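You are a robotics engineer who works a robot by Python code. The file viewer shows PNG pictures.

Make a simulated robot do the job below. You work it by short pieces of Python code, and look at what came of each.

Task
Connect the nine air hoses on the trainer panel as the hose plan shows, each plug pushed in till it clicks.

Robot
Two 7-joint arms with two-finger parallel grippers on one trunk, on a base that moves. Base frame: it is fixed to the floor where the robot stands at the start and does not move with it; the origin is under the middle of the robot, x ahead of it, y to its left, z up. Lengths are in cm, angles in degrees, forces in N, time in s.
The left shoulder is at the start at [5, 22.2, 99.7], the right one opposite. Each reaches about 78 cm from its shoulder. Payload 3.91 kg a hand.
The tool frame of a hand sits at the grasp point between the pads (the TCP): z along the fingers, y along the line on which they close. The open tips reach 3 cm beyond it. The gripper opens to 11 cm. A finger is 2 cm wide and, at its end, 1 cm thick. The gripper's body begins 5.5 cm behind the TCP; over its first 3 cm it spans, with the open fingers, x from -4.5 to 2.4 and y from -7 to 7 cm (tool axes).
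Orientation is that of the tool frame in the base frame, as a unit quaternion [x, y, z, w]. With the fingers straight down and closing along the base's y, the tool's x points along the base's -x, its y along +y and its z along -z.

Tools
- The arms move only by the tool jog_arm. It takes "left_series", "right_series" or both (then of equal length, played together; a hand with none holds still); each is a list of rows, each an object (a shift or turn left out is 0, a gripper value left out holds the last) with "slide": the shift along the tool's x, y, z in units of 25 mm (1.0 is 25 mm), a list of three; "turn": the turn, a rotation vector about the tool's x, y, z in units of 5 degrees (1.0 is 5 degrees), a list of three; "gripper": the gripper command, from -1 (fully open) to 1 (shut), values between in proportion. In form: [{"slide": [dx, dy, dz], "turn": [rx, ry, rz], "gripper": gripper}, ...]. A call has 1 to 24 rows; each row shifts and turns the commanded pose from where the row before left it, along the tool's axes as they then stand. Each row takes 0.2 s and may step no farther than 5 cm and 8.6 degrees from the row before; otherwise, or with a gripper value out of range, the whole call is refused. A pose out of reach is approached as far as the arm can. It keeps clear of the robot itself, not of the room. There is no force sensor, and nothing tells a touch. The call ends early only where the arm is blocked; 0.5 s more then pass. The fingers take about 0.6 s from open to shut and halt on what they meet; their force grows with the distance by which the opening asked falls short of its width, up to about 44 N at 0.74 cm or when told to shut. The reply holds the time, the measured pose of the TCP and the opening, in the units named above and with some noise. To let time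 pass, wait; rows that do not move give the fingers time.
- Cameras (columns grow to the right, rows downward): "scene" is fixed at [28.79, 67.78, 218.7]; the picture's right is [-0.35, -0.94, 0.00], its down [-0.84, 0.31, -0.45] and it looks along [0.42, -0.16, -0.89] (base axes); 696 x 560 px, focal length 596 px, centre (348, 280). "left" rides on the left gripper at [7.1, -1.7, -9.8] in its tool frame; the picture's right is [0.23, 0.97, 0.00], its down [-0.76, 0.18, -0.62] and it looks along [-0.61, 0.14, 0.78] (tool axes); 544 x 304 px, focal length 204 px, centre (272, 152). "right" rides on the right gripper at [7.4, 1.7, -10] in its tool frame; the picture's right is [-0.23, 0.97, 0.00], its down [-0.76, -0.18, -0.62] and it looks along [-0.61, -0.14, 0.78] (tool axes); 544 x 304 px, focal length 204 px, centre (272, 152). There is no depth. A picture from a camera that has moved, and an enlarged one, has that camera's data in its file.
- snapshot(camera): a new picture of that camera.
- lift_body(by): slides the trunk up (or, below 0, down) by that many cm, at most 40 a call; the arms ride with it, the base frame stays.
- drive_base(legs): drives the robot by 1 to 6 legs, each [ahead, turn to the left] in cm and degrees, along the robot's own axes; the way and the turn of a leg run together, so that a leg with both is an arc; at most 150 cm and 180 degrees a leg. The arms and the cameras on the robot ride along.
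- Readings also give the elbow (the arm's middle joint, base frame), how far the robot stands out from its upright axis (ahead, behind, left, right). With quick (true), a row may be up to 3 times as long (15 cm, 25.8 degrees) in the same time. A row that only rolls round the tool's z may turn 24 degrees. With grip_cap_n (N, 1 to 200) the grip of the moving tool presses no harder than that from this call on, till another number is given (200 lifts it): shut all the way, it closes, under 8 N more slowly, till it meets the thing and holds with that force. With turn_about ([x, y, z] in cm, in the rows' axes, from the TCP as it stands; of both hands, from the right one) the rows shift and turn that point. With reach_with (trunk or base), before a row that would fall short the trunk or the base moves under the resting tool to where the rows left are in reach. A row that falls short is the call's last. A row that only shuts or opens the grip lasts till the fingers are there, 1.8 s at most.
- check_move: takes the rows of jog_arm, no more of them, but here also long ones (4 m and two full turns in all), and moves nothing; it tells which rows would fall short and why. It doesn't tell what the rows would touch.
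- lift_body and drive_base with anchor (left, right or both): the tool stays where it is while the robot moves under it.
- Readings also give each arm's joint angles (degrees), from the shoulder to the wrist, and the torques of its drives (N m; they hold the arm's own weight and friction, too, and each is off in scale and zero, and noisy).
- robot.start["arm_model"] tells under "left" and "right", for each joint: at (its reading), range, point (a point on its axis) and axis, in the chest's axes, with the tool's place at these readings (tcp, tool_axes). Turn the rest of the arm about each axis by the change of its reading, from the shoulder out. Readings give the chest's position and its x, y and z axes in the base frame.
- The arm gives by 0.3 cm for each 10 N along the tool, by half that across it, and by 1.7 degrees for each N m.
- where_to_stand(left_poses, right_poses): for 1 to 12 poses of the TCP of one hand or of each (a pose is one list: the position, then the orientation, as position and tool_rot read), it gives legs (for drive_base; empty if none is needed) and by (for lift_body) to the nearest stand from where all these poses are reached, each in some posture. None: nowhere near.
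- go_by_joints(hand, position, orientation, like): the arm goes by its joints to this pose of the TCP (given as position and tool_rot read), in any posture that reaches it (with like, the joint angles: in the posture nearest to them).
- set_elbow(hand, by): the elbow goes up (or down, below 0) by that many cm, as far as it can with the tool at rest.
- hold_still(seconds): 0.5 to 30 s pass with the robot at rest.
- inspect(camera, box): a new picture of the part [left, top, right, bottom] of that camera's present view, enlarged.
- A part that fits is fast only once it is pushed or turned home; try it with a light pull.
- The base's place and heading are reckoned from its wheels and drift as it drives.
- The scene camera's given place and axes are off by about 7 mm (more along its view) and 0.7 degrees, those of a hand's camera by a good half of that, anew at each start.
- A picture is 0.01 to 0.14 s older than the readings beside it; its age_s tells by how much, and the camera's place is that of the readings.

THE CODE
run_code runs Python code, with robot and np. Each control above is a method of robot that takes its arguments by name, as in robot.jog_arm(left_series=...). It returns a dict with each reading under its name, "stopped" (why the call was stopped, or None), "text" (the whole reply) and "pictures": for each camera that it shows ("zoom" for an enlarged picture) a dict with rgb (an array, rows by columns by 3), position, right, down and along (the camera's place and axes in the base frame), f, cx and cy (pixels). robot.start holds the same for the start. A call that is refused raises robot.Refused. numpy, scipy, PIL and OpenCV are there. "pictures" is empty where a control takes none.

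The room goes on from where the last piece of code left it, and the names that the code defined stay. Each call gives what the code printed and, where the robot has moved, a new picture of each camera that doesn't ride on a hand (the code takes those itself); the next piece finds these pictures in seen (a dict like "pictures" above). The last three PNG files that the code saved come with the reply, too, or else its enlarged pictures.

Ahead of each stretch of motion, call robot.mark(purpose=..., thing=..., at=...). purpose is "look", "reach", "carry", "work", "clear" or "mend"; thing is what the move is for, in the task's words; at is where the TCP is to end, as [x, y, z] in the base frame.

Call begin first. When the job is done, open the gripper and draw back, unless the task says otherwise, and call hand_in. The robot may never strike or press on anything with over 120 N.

Request:
begin()

```text
The code runs in /workdir/runs/start0.
clock: 0.0
left_position: [36.09, 18.1, 116.72]
left_tool_rot: [0.0, 1.0, 0.0, 0.0]
left_opening: 11.02
left_joint angles: [150.3, 32.3, -107.8, 79.0, 137.3, -115.2, 49.5]
left_joint torques: [7.93, -2.0, 3.59, -3.44, -0.02, 0.01, -0.04]
left_elbow: [18.42, 36.43, 122.34]
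right_position: [32.23, -11.25, 122.47]
right_tool_rot: [0.0, 1.0, 0.0, 0.001]
right_opening: 10.99
right_joint angles: [164.4, 15.7, -122.7, 67.3, -23.9, 115.2, -134.7]
right_joint torques: [6.73, 0.64, 1.3, -2.75, 0.02, 0.04, -0.02]
right_elbow: [13.9, -28.53, 127.32]
trunk travel left (down, up): [-23.9, 24.3]
robot x, y, heading: [-0.22, -0.17, -0.0]
stands out: [40.9, 29.3, 43.6, 36.1]
chest position: [0.03, 0.02, 99.73]
chest axes: [[1.0, 0.0, 0.0], [0.0, 1.0, 0.0], [0.0, 0.0, 1.0]]
at 0 s; pictures: scene
```

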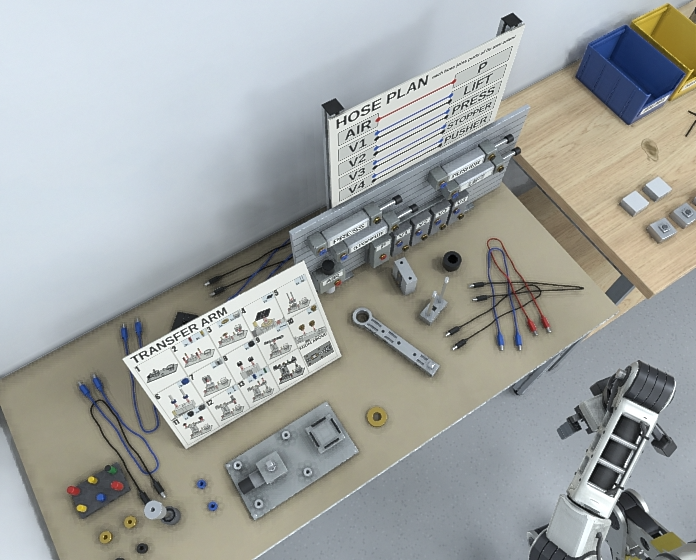

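```python
import json, cv2
from PIL import Image
print({k:v for k,v in robot.start.items() if k not in ('pictures','text')})
def save(p,name):
    Image.fromarray(p['rgb']).save(name)
r=robot.inspect(camera='scene',box=[320,10,540,210]); print(r['text']); z1=r['pictures']['zoom']; save(z1,'z1.png'); print({k:v for k,v in z1.items() if k!='rgb'}, z1['rgb'].shape)
r=robot.inspect(camera='scene',box=[290,120,540,320]); z2=r['pictures']['zoom']; save(z2,'z2.png')
r=robot.inspect(camera='scene',box=[420,220,620,380]); z3=r['pictures']['zoom']; save(z3,'z3.png')
```

```text
{'stopped': None, 'clock': 0.0, 'left_position': [36.09, 18.1, 116.72], 'left_tool_rot': [0.0, 1.0, 0.0, 0.0], 'left_opening': 11.02, 'left_joint angles': [150.3, 32.3, -107.8, 79.0, 137.3, -115.2, 49.5], 'left_joint torques': [7.93, -2.0, 3.59, -3.44, -0.02, 0.01, -0.04], 'left_elbow': [18.42, 36.43, 122.34], 'right_position': [32.23, -11.25, 122.47], 'right_tool_rot': [0.0, 1.0, 0.0, 0.001], 'right_opening': 10.99, 'right_joint angles': [164.4, 15.7, -122.7, 67.3, -23.9, 115.2, -134.7], 'right_joint torques': [6.73, 0.64, 1.3, -2.75, 0.02, 0.04, -0.02], 'right_elbow': [13.9, -28.53, 127.32], 'trunk travel left (down, up)': [-23.9, 24.3], 'robot x, y, heading': [-0.22, -0.17, -0.0], 'stands out': [40.9, 29.3, 43.6, 36.1], 'chest position': [0.03, 0.02, 99.73], 'chest axes': [[1.0, 0.0, 0.0], [0.0, 1.0, 0.0], [0.0, 0.0, 1.0]], 'arm_model': {'left': {'at': [150.25, 32.34, -107.8, 79.02, 137.27, -115.17, 49.5], 'range': [[-66.0, 170.0], [-23.0, 147.0], [-147.0, 147.0], [2.0, 144.0], [-164.0, 164.0], [-115.0, 115.0], [-172.0, 172.0]], 'point': [[5.0, 15.78, 0.0], [5.0, 22.22, 0.0], [8.74, 27.0, 6.55], [18.51, 36.54, 22.41], [24.56, 31.55, 27.66], [36.09, 18.08, 35.98], [36.08, 18.09, 30.48]], 'axis': [[0.0, -1.0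, 0.0], [-0.8682, 0.0, 0.4962], [-0.4192, -0.535, -0.7335], [0.7455, 0.2582, -0.6144], [-0.5885, 0.6878, -0.425], [-0.7599, -0.65, 0.0003], [0.0004, -0.0001, 1.0]], 'slides': [False, False, False, False, False, False, False], 'tcp': [36.08, 18.09, 16.98], 'tool_axes': [[-1.0, -0.0008, 0.0004], [-0.0008, 1.0, 0.0001], [-0.0004, 0.0001, -1.0]]}, 'right': {'at': [164.43, 15.72, -122.72, 67.35, -23.92, 115.16, -134.68], 'range': [[-66.0, 170.0], [-23.0, 147.0], [-147.0, 147.0], [2.0, 144.0], [-164.0, 164.0], [-115.0, 115.0], [-172.0, 172.0]], 'point': [[5.0, -15.78, 0.0], [5.0, -22.22, 0.0], [7.31, -24.64, 8.28], [13.86, -28.67, 27.74], [19.75, -23.86, 33.32], [32.21, -11.27, 41.66], [32.22, -11.27, 36.16]], 'axis': [[0.0, -1.0, 0.0], [0.9633, 0.0, -0.2685], [0.2585, -0.2709, 0.9273], [-0.7712, 0.5203, 0.3669], [0.6365, 0.6431, 0.4258], [-0.7108, 0.7034, 0.0002], [0.0004, 0.0006, -1.0]], 'slides': [False, False, False, False, False, False, False], 'tcp': [32.22, -11.26, 22.66], 'tool_axes': [[-1.0, 0.0003, -0.0004], [0.0003, 1.0, 0.0006], [0.0004, 0.0006, -1.0]]}}}
2.80 times; it has an f, cx and cy of its own
{'position': array([ 28.79,  67.78, 218.7 ]), 'right': array([-0.3489, -0.9372,  0.    ]), 'down': array([-0.8367,  0.3115, -0.4504]), 'along': array([ 0.4221, -0.1571, -0.8928]), 'f': 1669.4, 'cx': 118.4, 'cy': 756.0, 'age_s': 0.041} (560, 696, 3)
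at 0 s; pictures: z1.png, z2.png, z3.png
```

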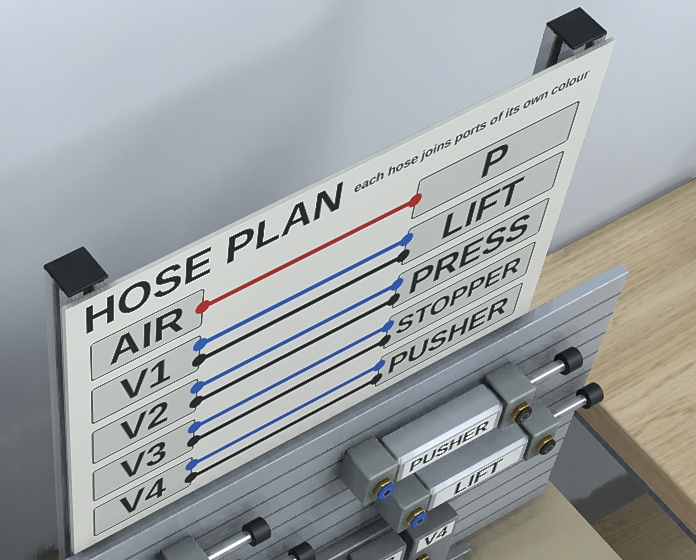

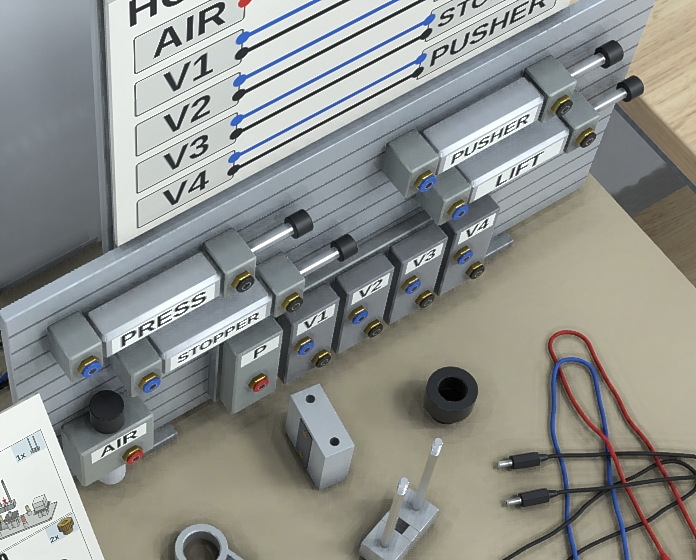

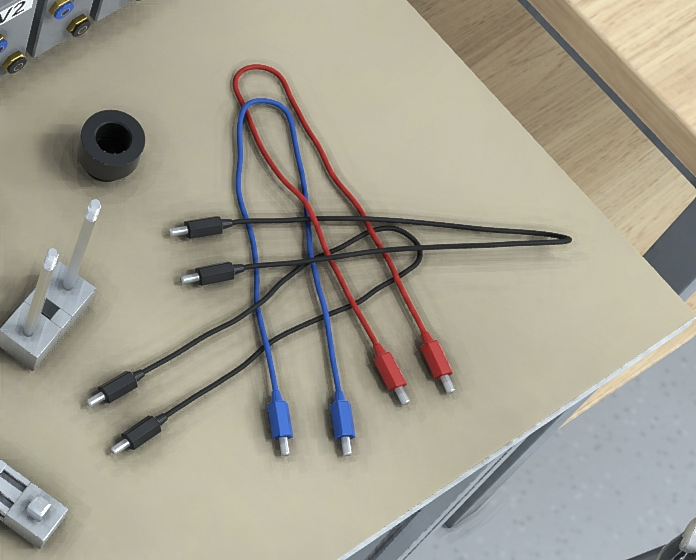

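```python
r=robot.inspect(camera='scene',box=[30,300,250,560]); z4=r['pictures']['zoom']; save(z4,'z4.png')
r=robot.inspect(camera='scene',box=[150,210,320,350]); z5=r['pictures']['zoom']; save(z5,'z5.png')
a=robot.snapshot(camera='left')['pictures']['left']; b=robot.snapshot(camera='right')['pictures']['right']
Image.fromarray(np.vstack([a['rgb'],b['rgb']])).save('hands.png')
print({k:v for k,v in a.items() if k!='rgb'});print({k:v for k,v in b.items() if k!='rgb'})
```

```text
{'position': array([ 28.94,  16.41, 126.42]), 'right': array([-0.2293,  0.9734, -0.0013]), 'down': array([0.7608, 0.18  , 0.6235]), 'along': array([ 0.6072,  0.1419, -0.7818]), 'f': 203.8, 'cx': 272.0, 'cy': 152.0, 'age_s': 0.046}
{'position': array([ 24.85,  -9.33, 132.35]), 'right': array([2.287e-01, 9.735e-01, 8.000e-04]), 'down': array([ 0.7606, -0.1792,  0.624 ]), 'along': array([ 0.6076, -0.1421, -0.7814]), 'f': 203.8, 'cx': 272.0, 'cy': 152.0, 'age_s': 0.043}
at 0 s; pictures: z4.png, z5.png, hands.png
```

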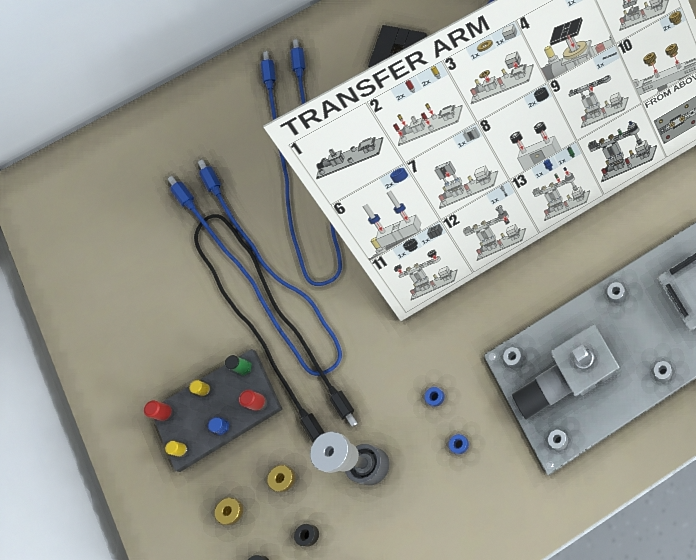

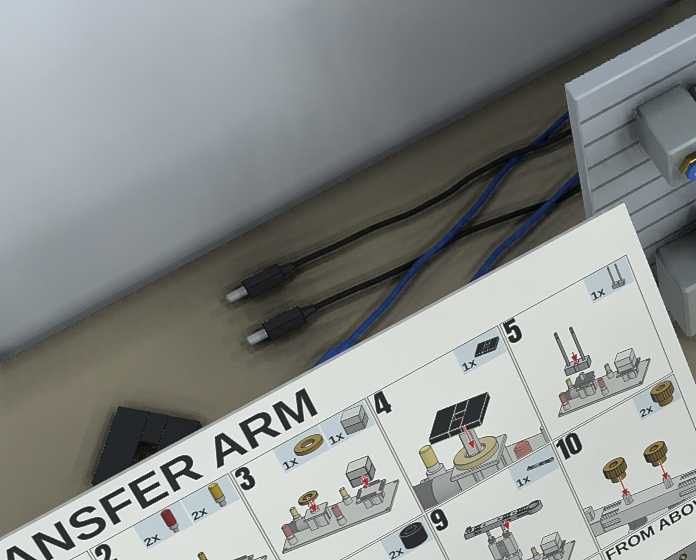

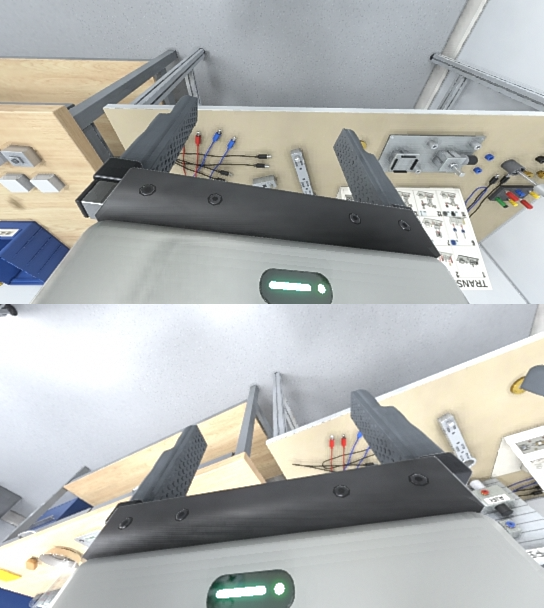

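```python
from scipy.spatial.transform import Rotation as Rot
def ray(p,u,v):
    d=np.array(p['along'])+np.array(p['right'])*(u-p['cx'])/p['f']+np.array(p['down'])*(v-p['cy'])/p['f']
    return np.array(p['position'],float), d/np.linalg.norm(d)
def onz(p,u,v,z):
    o,d=ray(p,u,v); return o+d*(z-o[2])/d[2]
def onplane(p,u,v,P0,n):
    o,d=ray(p,u,v); return o+d*np.dot(np.array(P0)-o,n)/np.dot(d,n)
def proj(p,X):
    q=np.array(X,float)-p['position']; z=q@np.array(p['along'])
    return np.stack([p['cx']+p['f']*(q@np.array(p['right']))/z, p['cy']+p['f']*(q@np.array(p['down']))/z],-1)
def tri(obs):
    A=np.zeros((3,3));b=np.zeros(3)
    for p,u,v in obs:
        o,d=ray(p,u,v);M=np.eye(3)-np.outer(d,d);A+=M;b+=M@o
    X=np.linalg.solve(A,b)
    return X,[np.round(proj(p,X)-[u,v],1) for p,u,v in obs]
np.set_printoptions(precision=2,suppress=True,linewidth=150)
r=robot.inspect(camera='left',box=[165,100,335,200]); l1=r['pictures']['zoom']; save(l1,'l1.png')
r=robot.inspect(camera='left',box=[370,110,544,260]); l2=r['pictures']['zoom']; save(l2,'l2.png')
r=robot.inspect(camera='right',box=[260,90,430,190]); r1=r['pictures']['zoom']; save(r1,'r1.png')
print(l1['rgb'].shape,l1['f'])
```

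```text
(304, 544, 3) 619.5
at 0 s; pictures: l1.png, l2.png, r1.png
```

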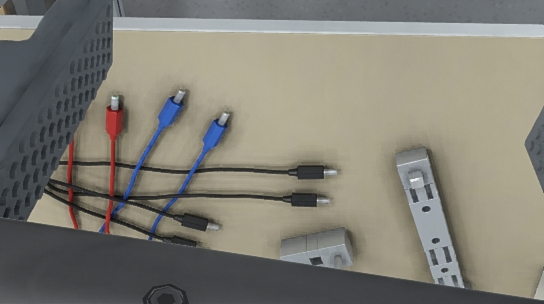

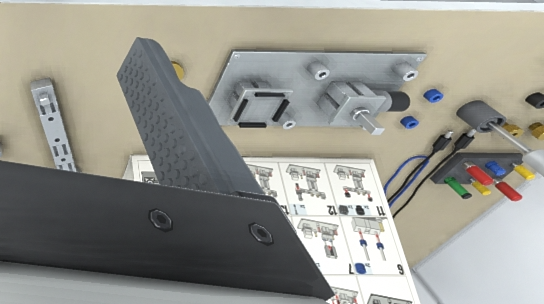

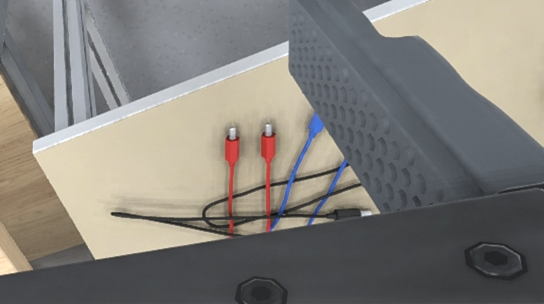

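```python
for o in [[(z3,404,401),(l1,115,97),(r1,268,124)],[(z3,448,388),(r1,233,128)],[(z3,347,452),(l1,182,91)],[(z3,285,452),(l1,225,114)],[(z3,114,450),(l1,337,172)],[(z3,90,402),(l1,329,200)],[(z3,184,281),(l1,219,227)],[(z4,434,396),(l2,408,121)],[(z4,458,444),(l2,433,95)],[(z4,512,355),(l2,408,73)]]:
    print(tri(o))
```

```text
(array([63.62,  4.15, 78.93]), [array([4.5, 3.5]), array([6.3, 1.5]), array([-3.4,  3.3])])
(array([63.56,  0.92, 78.58]), [array([-1. ,  4.5]), array([-1.2,  3. ])])
(array([62.29,  9.39, 77.71]), [array([ 0.9, -1.3]), array([ 1.1, -0.5])])
(array([63.84, 13.59, 77.82]), [array([ 1.1, -1.7]), array([ 1.3, -0.7])])
(array([68.01, 25.35, 78.42]), [array([-0.,  0.]), array([-0.1,  0. ])])
(array([71.97, 25.41, 78.37]), [array([-0.1,  0.1]), array([-0.1,  0.1])])
(array([78.35, 14.74, 78.52]), [array([ 1.1, -1.4]), array([ 1. , -0.5])])
(array([58.49, 91.96, 77.96]), [array([-0.1,  1.1]), array([-0.6,  0.5])])
(array([52.98, 90.76, 78.17]), [array([-0. ,  1.2]), array([-0.7,  0.6])])
(array([55.04, 83.78, 78.36]), [array([ 5.8, 45.5]), array([-24.1,  25.3])])
at 0 s; pictures: none, as the robot has not moved
```

```python
def scene_tiles(boxes):
    return [robot.inspect(camera='scene',box=b)['pictures']['zoom'] for b in boxes]
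def ortho(tiles,xr,yr,z,s=8,grid=True):
    # image: up=+x, left=+y
    xs=np.arange(xr[1],xr[0],-1/s); ys=np.arange(yr[1],yr[0],-1/s)
    X,Y=np.meshgrid(xs,ys,indexing='ij'); P=np.stack([X,Y,np.full_like(X,z)],-1)
    out=np.zeros(X.shape+(3,),np.uint8)
    for t in tiles:
        uv=proj(t,P).astype(np.float32); h,w=t['rgb'].shape[:2]
        m=(uv[...,0]>1)&(uv[...,0]<w-2)&(uv[...,1]>1)&(uv[...,1]<h-2)
        im=cv2.remap(t['rgb'],uv[...,0]-0.5,uv[...,1]-0.5,cv2.INTER_LINEAR); out[m]=im[m]
    if grid:
        for x in range(int(np.ceil(xr[0]/10))*10,int(xr[1])+1,10):
            v=int((xr[1]-x)*s); ov=out.copy(); cv2.line(ov,(0,v),(out.shape[1],v),(255,255,0),1); out=cv2.addWeighted(ov,.35,out,.65,0); cv2.putText(out,str(x),(2,v-2),0,.45,(255,0,0),1)
        for y in range(int(np.ceil(yr[0]/10))*10,int(yr[1])+1,10):
            u=int((yr[1]-y)*s); ov=out.copy(); cv2.line(ov,(u,0),(u,out.shape[0]),(255,255,0),1); out=cv2.addWeighted(ov,.35,out,.65,0); cv2.putText(out,str(y),(u+2,12),0,.45,(255,0,0),1)
    return out
boxes=[[x,y,x+174,y+140] for x in (0,160,320,480) for y in (160,290,420)]
T0=scene_tiles(boxes)
o=ortho(T0,(40,130),(-25,135),78,s=9); Image.fromarray(o).save('ortho.png')
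```

```text
at 0 s; pictures: ortho.png
```

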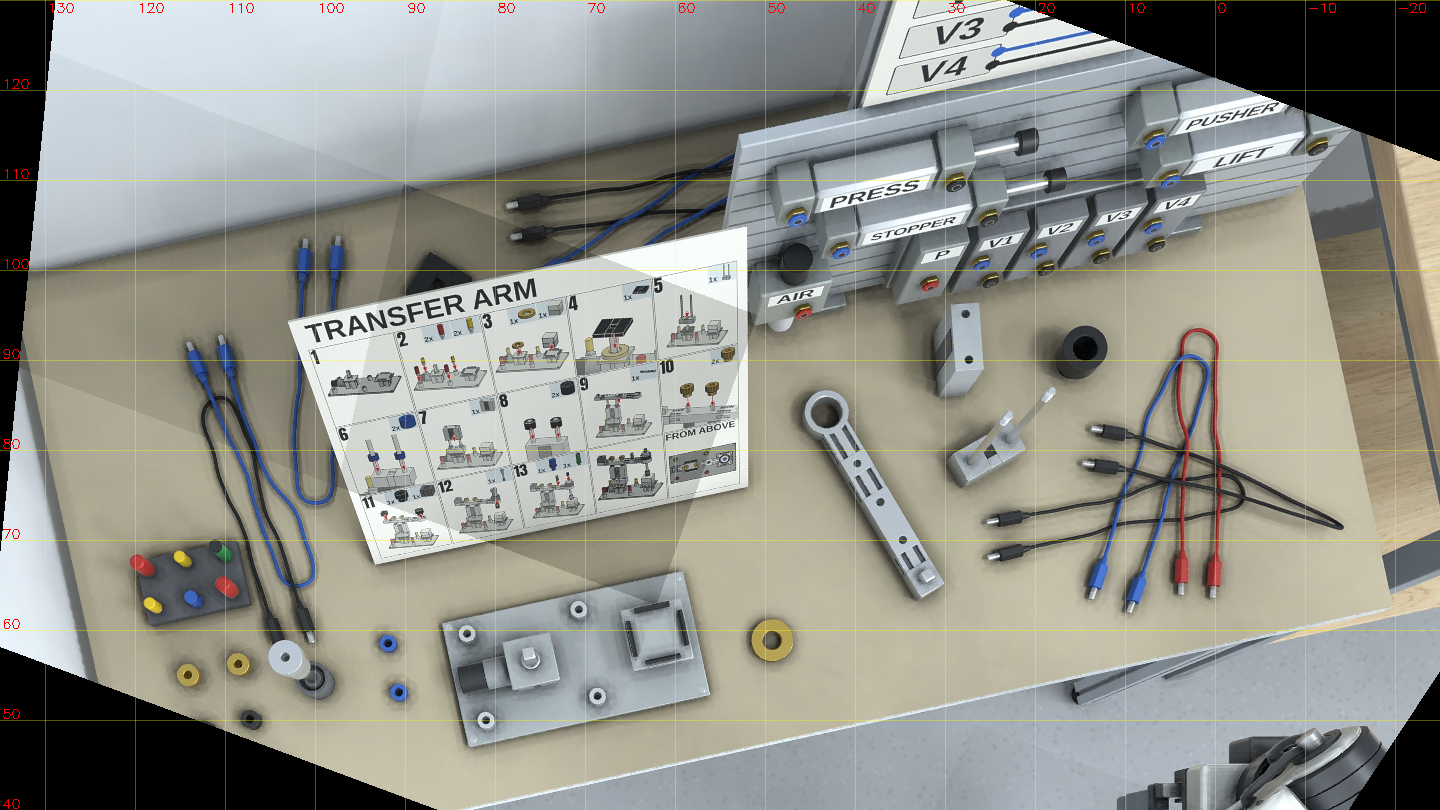

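```python
def zoom(cam,box,name=None):
    p=robot.inspect(camera=cam,box=box)['pictures']['zoom']
    if name: save(p,name)
    return p
p1=zoom('scene',[285,195,425,308],'p1.png')
p2=zoom('scene',[365,185,505,298],'p2.png')
p3=zoom('scene',[415,110,545,215],'p3.png')
```

```text
at 0 s; pictures: p1.png, p2.png, p3.png
```

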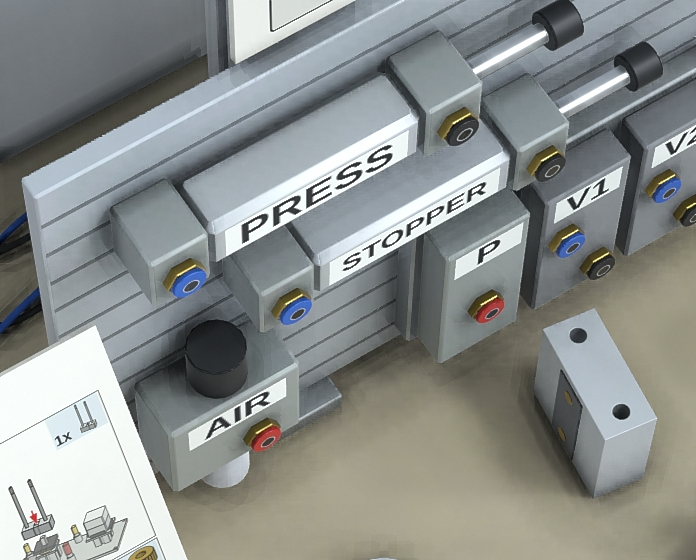

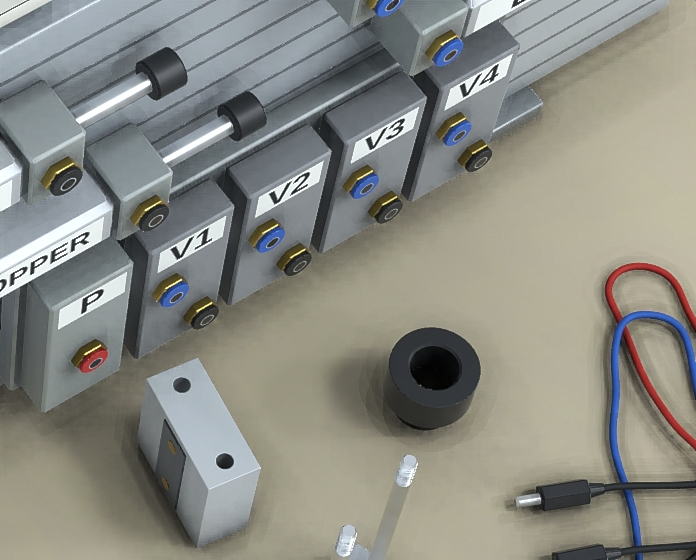

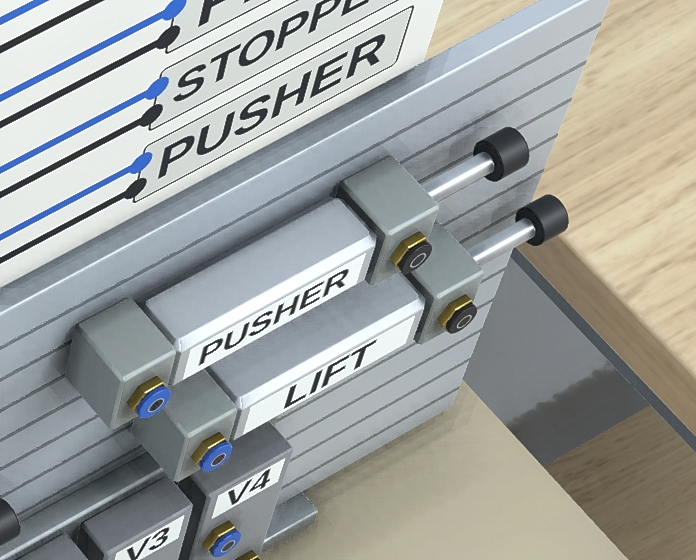

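```python
p4=zoom('scene',[435,270,560,370],'p4.png')
p5=zoom('scene',[340,245,480,385],'p5.png')
r2=zoom('right',[434,130,544,260],'r2.png')
```

```text
at 0 s; pictures: p4.png, p5.png, r2.png
```

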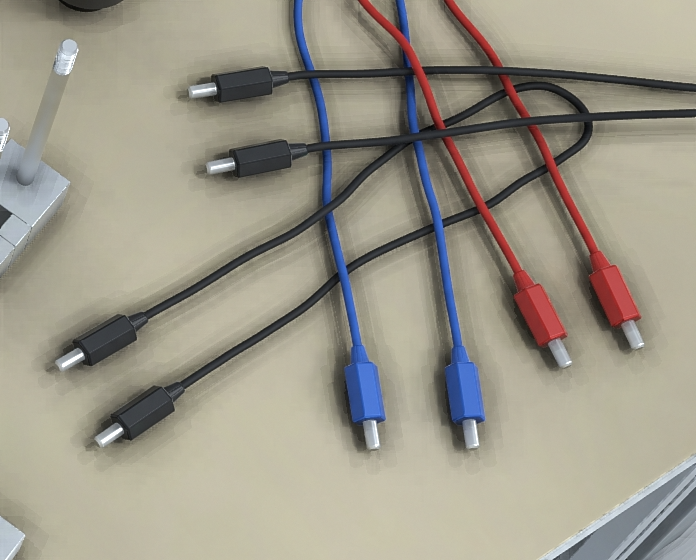

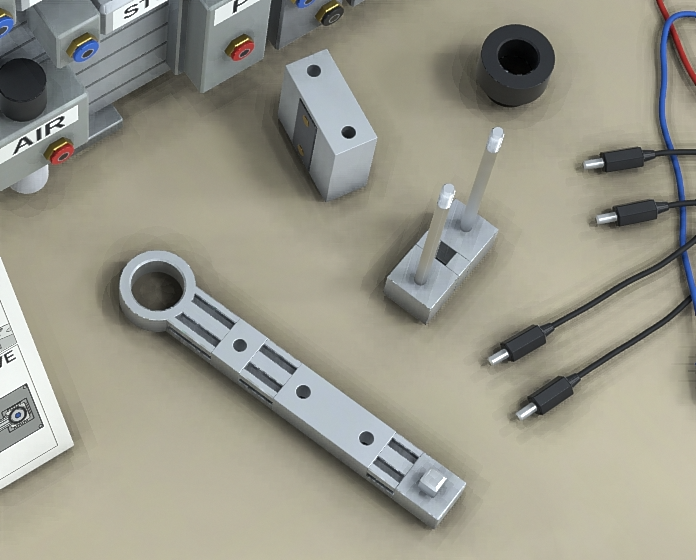

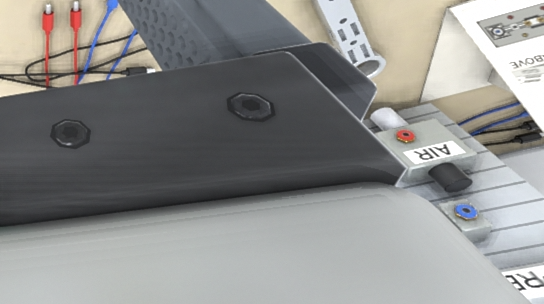

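```python
print(tri([(p1,265,439),(r2,405,136)]))
print(tri([(p1,294,312),(r2,465,212)]))
print(tri([(p1,189,284),(r2,465,212)]))
# table edge direction
e1=onz(seen['scene'] if 'seen' in globals() and seen else robot.start['pictures']['scene'],616,315,77.5); e2=onz(robot.start['pictures']['scene'],256,557,77.5); print(e1,e2,np.degrees(np.arctan2(-(e2-e1)[0],(e2-e1)[1])))
# panel top edge direction
t1=onz(p1,24,180,105); t2=onz(p3,605,2,105); print(t1,t2,np.degrees(np.arctan2(-(t1-t2)[0],(t1-t2)[1])))
```

```text
(array([90.81, 47.25, 87.32]), [array([-0.1, -0. ]), array([ 0., -0.])])
(array([91.09, 45.53, 98.92]), [array([ 0.3, -1.2]), array([ 0.3, -0.4])])
(array([95.47, 49.21, 96.66]), [array([ 0.6, -2.4]), array([ 0.5, -0.8])])
[ 61.99 -18.25  77.5 ] [39.96 84.72 77.5 ] 12.0745709372352
[ 98.46  55.72 105.  ] [111.27 -10.87 105.  ] 10.885942022383118
at 0 s; pictures: none, as the robot has not moved
```

```python
TH=np.radians(12.0)
A=np.array([np.cos(TH),np.sin(TH),0]);B=np.array([-np.sin(TH),np.cos(TH),0]);Z=np.array([0,0,1.])
Mt=np.stack([A,B,Z])
toT=lambda X: np.array(X)@Mt.T
frT=lambda X: np.array(X)@Mt
pp={'AIR':(p1,265,439),'P':(p1,489,310),'PRESSb':(p1,189,284),'PRESSk':(p1,461,131),'STOPb':(p1,294,312),'STOPk':(p1,550,168),
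'V1b':(p2,174,294),'V1k':(p2,204,317),'V2b':(p2,270,239),'V2k':(p2,298,263),'V3b':(p2,365,185),'V3k':(p2,389,210),'V4b':(p2,457,131),'V4k':(p2,479,158),
'PUSHb':(p3,153,402),'PUSHk':(p3,417,259),'LIFTb':(p3,216,458),'LIFTk':(p3,462,320)}
ports0={}
for k,(p,u,v) in pp.items():
    ports0[k]=toT(onplane(p,u,v,A*98.65,A)); print(k,ports0[k])
def orthoT(tiles,ar,br,z,s=8):
    xs=np.arange(ar[1],ar[0],-1/s); ys=np.arange(br[1],br[0],-1/s)
    X,Y=np.meshgrid(xs,ys,indexing='ij'); P=frT(np.stack([X,Y,np.full_like(X,z)],-1))
    out=np.zeros(X.shape+(3,),np.uint8)
    for t in tiles:
        uv=proj(t,P).astype(np.float32); h,w=t['rgb'].shape[:2]
        m=(uv[...,0]>1)&(uv[...,0]<w-2)&(uv[...,1]>1)&(uv[...,1]<h-2)
        im=cv2.remap(t['rgb'],uv[...,0]-0.5,uv[...,1]-0.5,cv2.INTER_LINEAR); out[m]=im[m]
    for x in range(int(np.ceil(ar[0]/10))*10,int(ar[1])+1,10):
        v=int((ar[1]-x)*s); ov=out.copy(); cv2.line(ov,(0,v),(out.shape[1],v),(255,255,0),1); out=cv2.addWeighted(ov,.35,out,.65,0); cv2.putText(out,str(x),(2,v-2),0,.45,(255,0,0),1)
    for y in range(int(np.ceil(br[0]/10))*10,int(br[1])+1,10):
        u=int((br[1]-y)*s); ov=out.copy(); cv2.line(ov,(u,0),(u,out.shape[0]),(255,255,0),1); out=cv2.addWeighted(ov,.35,out,.65,0); cv2.putText(out,str(y),(u+2,12),0,.45,(255,0,0),1)
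    return out
Image.fromarray(orthoT(T0,(50,135),(-40,120),78,s=9)).save('ortho.png')
```

```text
AIR [98.65 27.34 87.33]
P [98.65 13.96 87.57]
PRESSb [ 98.65  30.92 106.38]
PRESSk [ 98.65  16.69 106.74]
STOPb [98.65 25.56 98.64]
STOPk [98.65 11.18 98.82]
V1b [98.65  9.14 89.74]
V1k [98.65  6.82 85.23]
V2b [98.65  3.22 89.83]
V2k [98.65  0.83 85.3 ]
V3b [98.65 -2.76 89.88]
V3k [98.65 -5.07 85.45]
V4b [98.65 -8.61 90.12]
V4k [ 98.65 -11.01  85.56]
PUSHb [ 98.65  -1.33 106.82]
PUSHk [ 98.65 -15.76 106.71]
LIFTb [98.65 -6.3  98.82]
LIFTk [ 98.65 -20.57  98.96]
at 0 s; pictures: ortho.png
```

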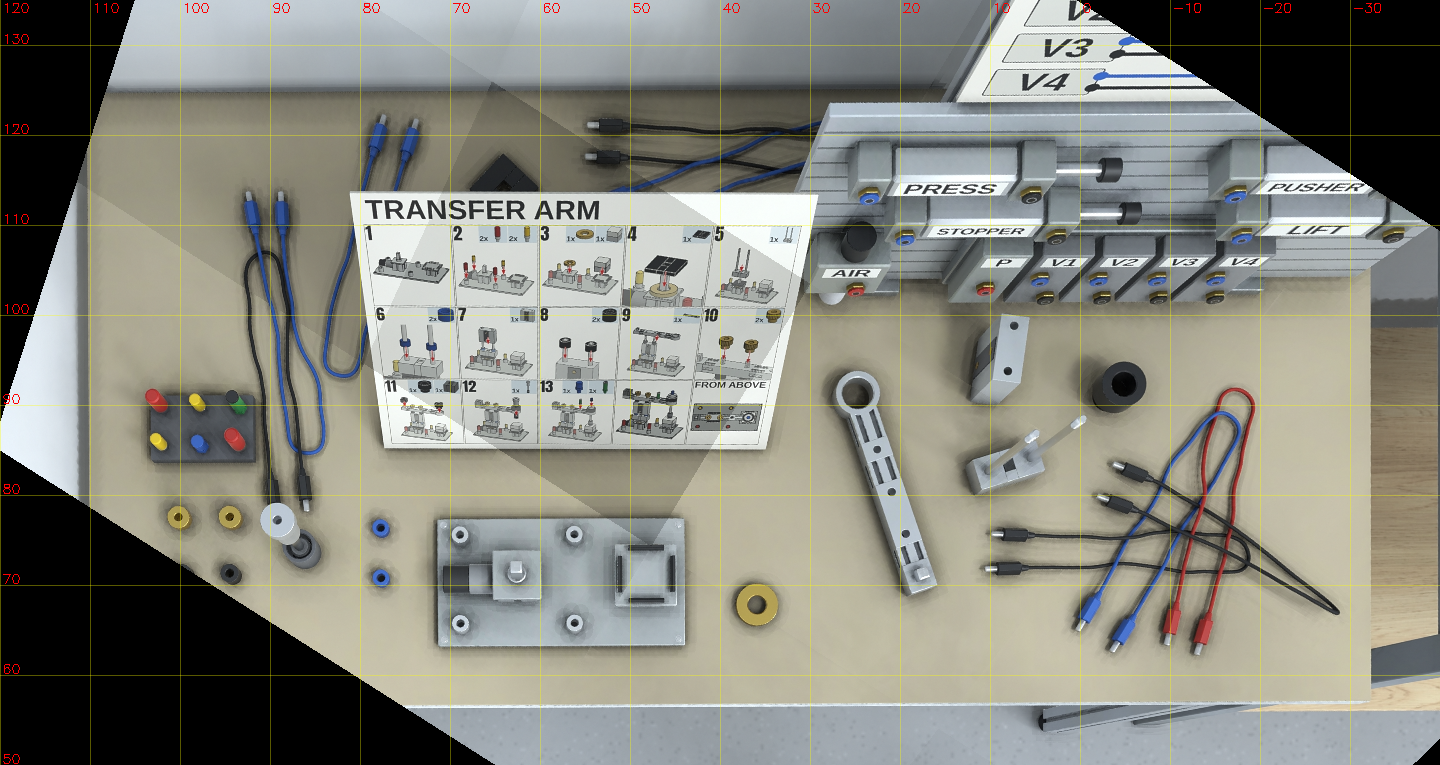

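```python
import time
q1=zoom('scene',[520,350,696,560],'q1.png')
q2=zoom('scene',[550,370,690,480],'q2.png')
q3=zoom('scene',[480,300,660,430],'q3.png')
print([m for m in dir(robot) if not m.startswith('_')])
help(robot.check_move)
```

```text
['Refused', 'start']
Help on function call in module __main__:

call(**given)
at 0 s; pictures: q1.png, q2.png, q3.png
```

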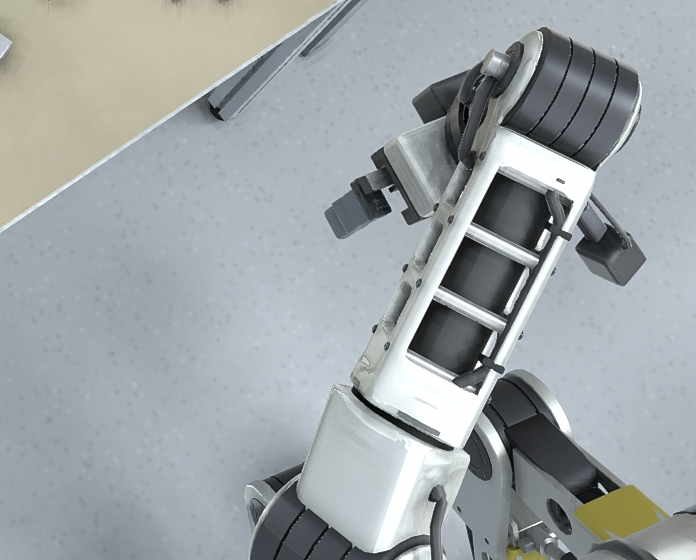

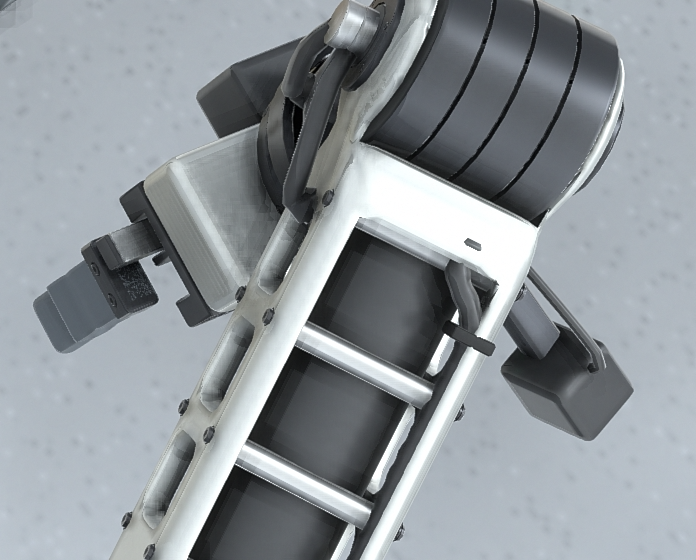

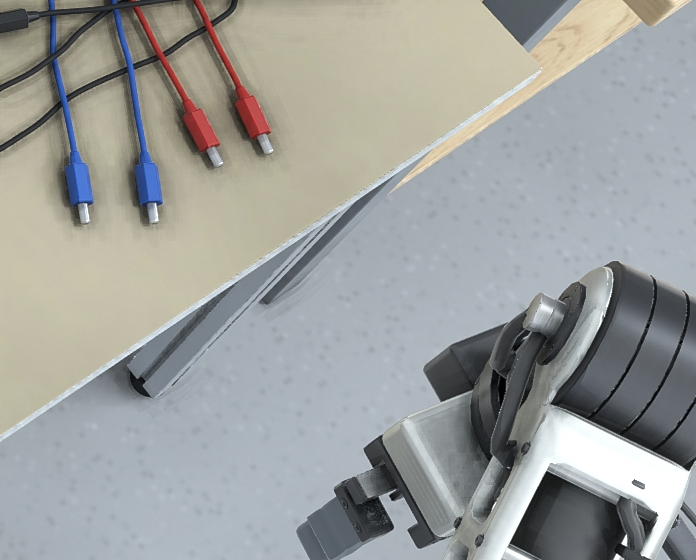

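```python
print('leg',toT(onz(q3,143,390,0)))
for z in (30,40,50,60,70,80): print(z,onz(q1,515,372,z),onz(q1,470,410,z),onz(q1,620,490,z))
AM=robot.start['arm_model']
def fk(hand,q,full=False):
    m=AM[hand]; Rm=np.eye(3); t=np.zeros(3); pts=[];axs=[]
    for i in range(7):
        p=Rm@np.array(m['point'][i])+t; ax=Rm@np.array(m['axis'][i]); ax/=np.linalg.norm(ax)
        pts.append(p);axs.append(ax)
        Ri=Rot.from_rotvec(ax*np.radians(q[i]-m['at'][i])).as_matrix()
        Rm=Ri@Rm; t=Ri@(t-p)+p
    P=Rm@np.array(m['tcp'])+t; R_=Rm@np.array(m['tool_axes']).T
    return (P,R_,np.array(pts),np.array(axs)) if full else (P,R_)
for h in ('left','right'):
    for q in ([0,0,0,0,0,0,0],[0,0,0,90,0,0,0],[0,0,0,90,0,45,0],[90,0,0,10,0,0,0]):
        P,R_,pts,axs=fk(h,q,True); print(h,q,P,'x',R_[:,0],'z',R_[:,2],'elb',pts[3],'wr',pts[5])
for pose in ([[frT([96,0,86]).tolist()]],):
    pass
def Rtool(yaw,tilt,roll=0):
    # plug direction at heading yaw (deg, in the frame used), fingers tilted 'tilt' from straight down toward it, camera on top/front
    d=np.array([np.cos(np.radians(yaw)),np.sin(np.radians(yaw)),0]); t=np.radians(tilt)
    z=d*np.sin(t)-Z*np.cos(t); x=d*np.cos(t)+Z*np.sin(t); y=np.cross(z,x)
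    return Rot.from_rotvec(d*np.radians(roll)).as_matrix()@np.stack([x,y,z],1)
def pose7(P,R_): return list(map(float,P))+list(map(float,Rot.from_matrix(R_).as_quat()))
r=robot.where_to_stand(left_poses=[pose7(frT([95,10,88]),Rtool(12,50))],right_poses=[pose7(frT([95,-10,88]),Rtool(12,50))]); print(r['text'])
r=robot.where_to_stand(left_poses=[pose7(frT([119,76,81]),Rtool(12,30))]); print(r['text'])
```

```text
leg [ 61.22 -26.76   0.  ]
30 [ 22.35 -19.83  30.  ] [ 20.62 -12.9   30.  ] [  7.74 -23.87  30.  ]
40 [ 22.7  -15.18  40.  ] [21.05 -8.63 40.  ] [  8.85 -19.02  40.  ]
50 [ 23.04 -10.54  50.  ] [21.49 -4.35 50.  ] [  9.97 -14.16  50.  ]
60 [23.38 -5.9  60.  ] [21.92 -0.07 60.  ] [11.09 -9.3  60.  ]
70 [23.72 -1.26 70.  ] [22.35  4.2  70.  ] [12.2  -4.44 70.  ]
80 [24.06  3.39 80.  ] [22.79  8.48 80.  ] [13.32  0.41 80.  ]
left [0, 0, 0, 0, 0, 0, 0] [  4.99  22.23 -77.57] x [-1. -0. -0.] z [ 0.  0. -1.] elb [  7.    22.22 -29.76] wr [  5.    22.23 -58.57]
left [0, 0, 0, 90, 0, 0, 0] [ 54.81  22.23 -31.77] x [ 0.  0. -1.] z [1. 0. 0.] elb [  7.    22.22 -29.76] wr [ 35.81  22.23 -31.76]
left [0, 0, 0, 90, 0, 45, 0] [ 49.25  22.23 -18.33] x [ 0.71  0.   -0.71] z [0.71 0.   0.71] elb [  7.    22.22 -29.76] wr [ 35.81  22.23 -31.76]
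left [90, 0, 0, 10, 0, 0, 0] [82.19 22.23  8.33] x [ 0.17 -0.   -0.98] z [0.98 0.   0.17] elb [34.76 22.22  2.  ] wr [63.48 22.23  5.03]
right [0, 0, 0, 0, 0, 0, 0] [  4.97 -22.21 -77.56] x [-1.  0.  0.] z [-0.  0. -1.] elb [  6.99 -22.21 -29.76] wr [  4.98 -22.22 -58.56]
right [0, 0, 0, 90, 0, 0, 0] [ 54.79 -22.21 -31.78] x [-0.  0. -1.] z [ 1.  0. -0.] elb [  6.99 -22.21 -29.76] wr [ 35.79 -22.22 -31.77]
right [0, 0, 0, 90, 0, 45, 0] [ 49.23 -22.21 -18.34] x [ 0.71  0.   -0.71] z [ 0.71 -0.    0.71] elb [  6.99 -22.21 -29.76] wr [ 35.79 -22.22 -31.77]
right [90, 0, 0, 10, 0, 0, 0] [ 82.18 -22.21   8.3 ] x [ 0.17  0.   -0.98] z [0.98 0.   0.17] elb [ 34.76 -22.21   1.99] wr [ 63.47 -22.22   5.01]
legs: [[0.0, 36.9], [37.5, 0.0], [0.0, -36.9]]
by: 0.0
legs: [[0.0, 73.3], [78.3, 0.0], [0.0, -133.3]]
by: -10.0
at 0 s; pictures: scene
```

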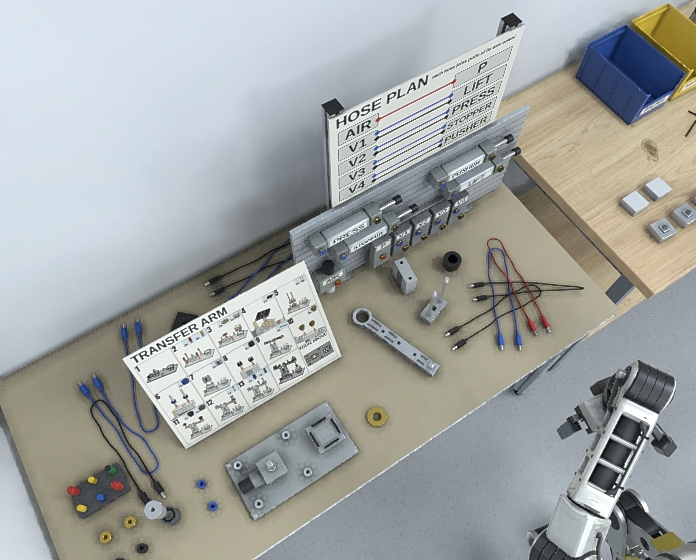

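```python
def vert(p,top,bot,zb):
    Xb=onz(p,*bot,zb); o,d=ray(p,*top)
    s=np.dot(Xb[:2]-o[:2],d[:2])/np.dot(d[:2],d[:2]); Xt=o+s*d
    return toT(Xb),toT(Xt)
print('block',vert(p2,(210,490),(197,545),77.5), vert(p2,(261,467),(245,523),77.5))
print('pinbase',vert(p5,(432,300),(426,322),77.5))
print('pin1',vert(p5,(448,187),(424,278),81))
print('pin2',vert(p5,(497,131),(467,225),81))
print('tallpin',vert(z4,(329,452),(366,463),80))
for uv in [(146,379),(197,359),(261,467),(210,490)]: print(toT(onz(p2,*uv,84)))
s1=zoom('scene',[110,440,230,540],'s1.png')
s2=zoom('scene',[60,360,200,480],'s2.png')
s3=zoom('scene',[100,290,230,440],'s3.png')
```

```text
block (array([90.74, 11.98, 77.5 ]), array([90.66, 11.91, 84.08])) (array([90.43,  9.09, 77.5 ]), array([90.32,  8.99, 84.16]))
pinbase (array([80.24, 11.54, 77.5 ]), array([80.28, 11.57, 81.05]))
pin1 (array([81.78, 11.1 , 81.  ]), array([81.94, 11.22, 94.08]))
pin2 (array([83.29,  6.64, 81.  ]), array([83.33,  6.67, 94.13]))
tallpin (array([73.78, 86.14, 80.  ]), array([73.65, 86.3 , 92.45]))
[97.75 10.99 84.  ]
[97.3   8.08 84.  ]
[90.37  8.92 84.  ]
[90.69 11.88 84.  ]
at 0 s; pictures: s1.png, s2.png, s3.png
```

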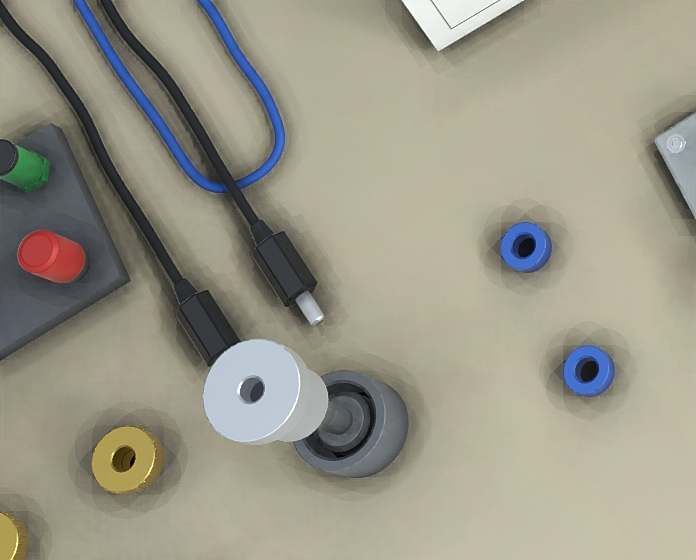

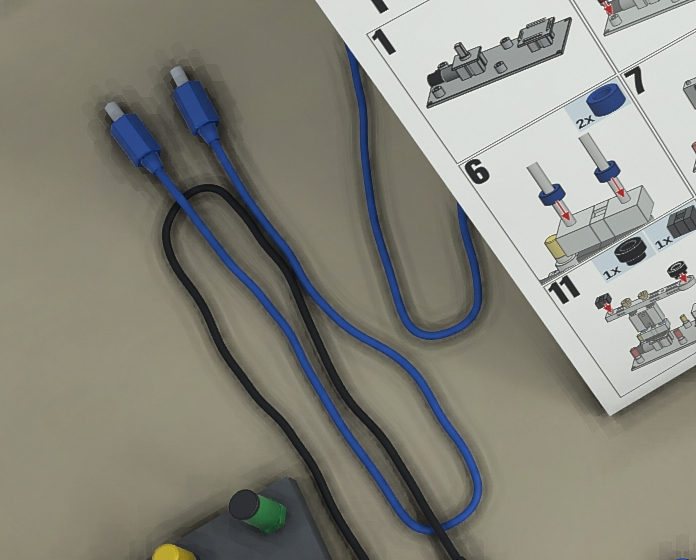

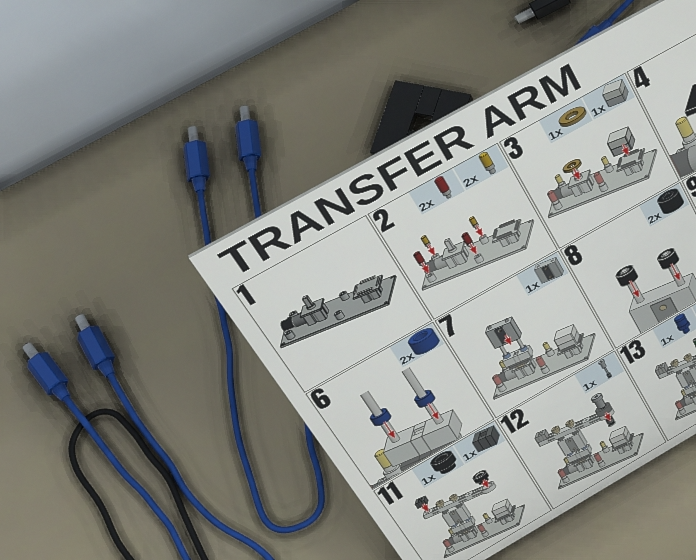

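```python
s1=zoom('scene',[470,250,586,343])
im=Image.fromarray(s1['rgb']).crop((60,130,460,400)).resize((1400,945),Image.LANCZOS); im.save('s1.png')
s2=zoom('scene',[460,220,576,313])
im=Image.fromarray(s2['rgb']).crop((100,60,400,330)).resize((900,810),Image.LANCZOS); im.save('s2.png')
```

```text
at 0 s; pictures: s1.png, s2.png
```

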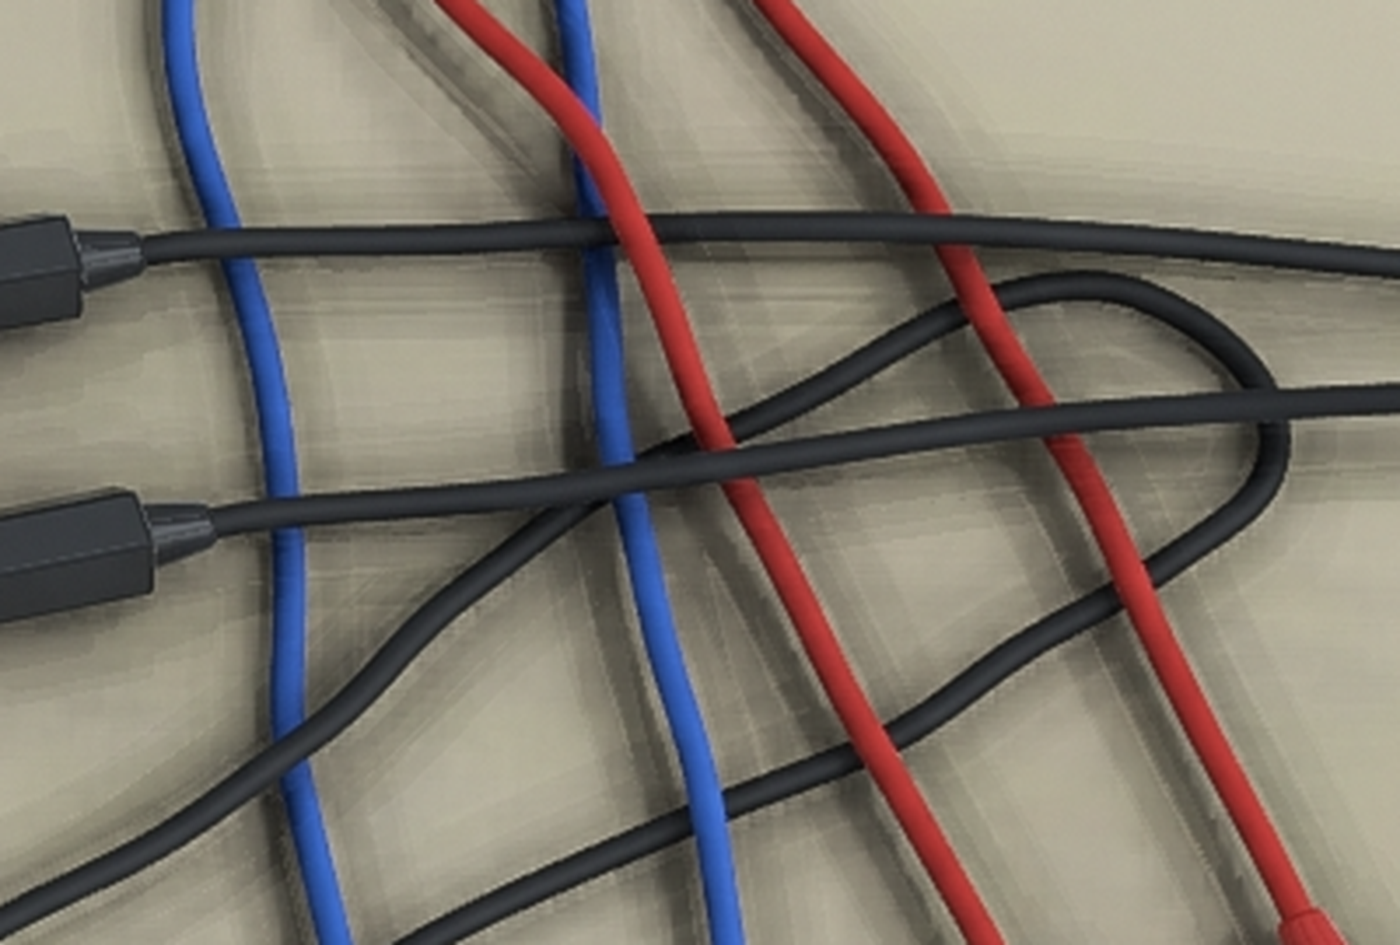

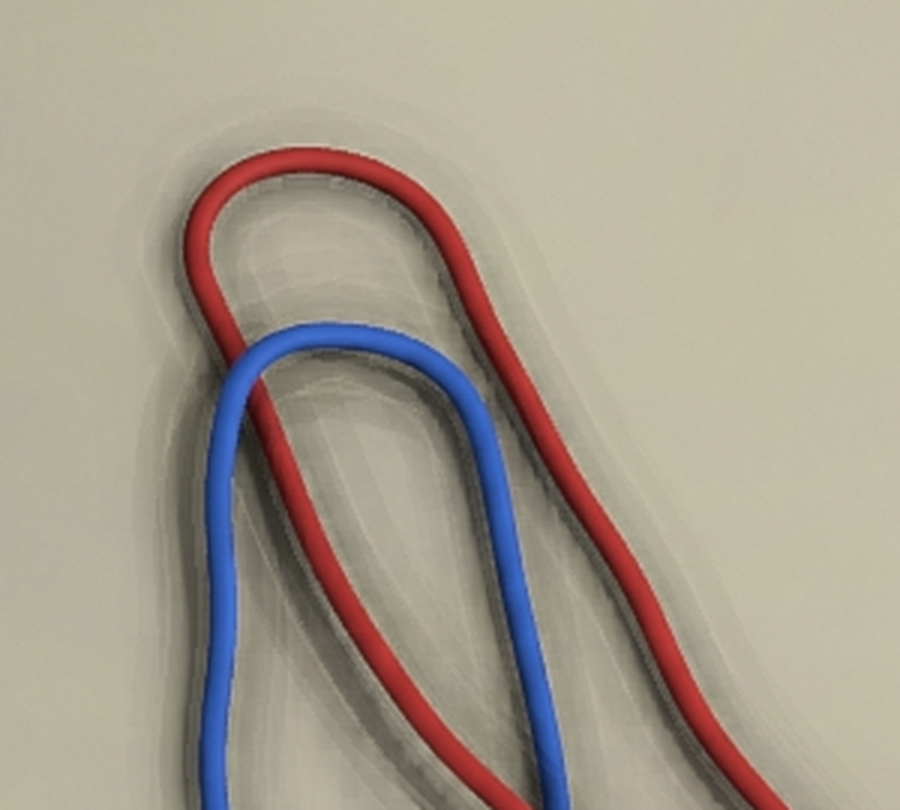

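```python
S=robot.start
def getpose(r,h): return np.array(r[h+'_position'],float), Rot.from_quat(r[h+'_tool_rot']).as_matrix()
P,R_=getpose(S,'left')
# overlay tool-frame boxes on the scene zoom
def drawbox(img,p,P,R_,xr,yr,zr,col):
    c=np.array([[x,y,z] for x in xr for y in yr for z in zr]); uv=proj(p,c@R_.T+P)
    for i in range(8):
        for j in range(i+1,8):
            if bin(i^j).count('1')==1: cv2.line(img,tuple(np.int32(uv[i])),tuple(np.int32(uv[j])),col,1,cv2.LINE_AA)
img=q2['rgb'].copy()
drawbox(img,q2,P,R_,(-4.5,2.4),(-7,7),(-8.5,-5.5),(255,0,0))
drawbox(img,q2,P,R_,(-1,1),(5.5,6.5),(-2,3),(0,255,0))
uv=proj(q2,np.array([7.1,-1.7,-9.8])@R_.T+P); cv2.circle(img,tuple(np.int32(uv)),4,(255,255,0),-1)
uv=proj(q2,np.array([0,0,-19])@R_.T+P); cv2.circle(img,tuple(np.int32(uv)),4,(255,0,255),-1)
Image.fromarray(img).resize((1392,1120),Image.LANCZOS).save('s1.png')
img=cv2.resize(a['rgb'],None,fx=2,fy=2,interpolation=cv2.INTER_CUBIC); a2=dict(a);a2.update(f=a['f']*2,cx=a['cx']*2,cy=a['cy']*2)
for s in (1,-1): drawbox(img,a2,P,R_,(-1,1),(5.5*s,6.5*s),(-2,3),(0,255,0))
Image.fromarray(img).save('s2.png')
```

```text
at 0 s; pictures: s1.png, s2.png
```

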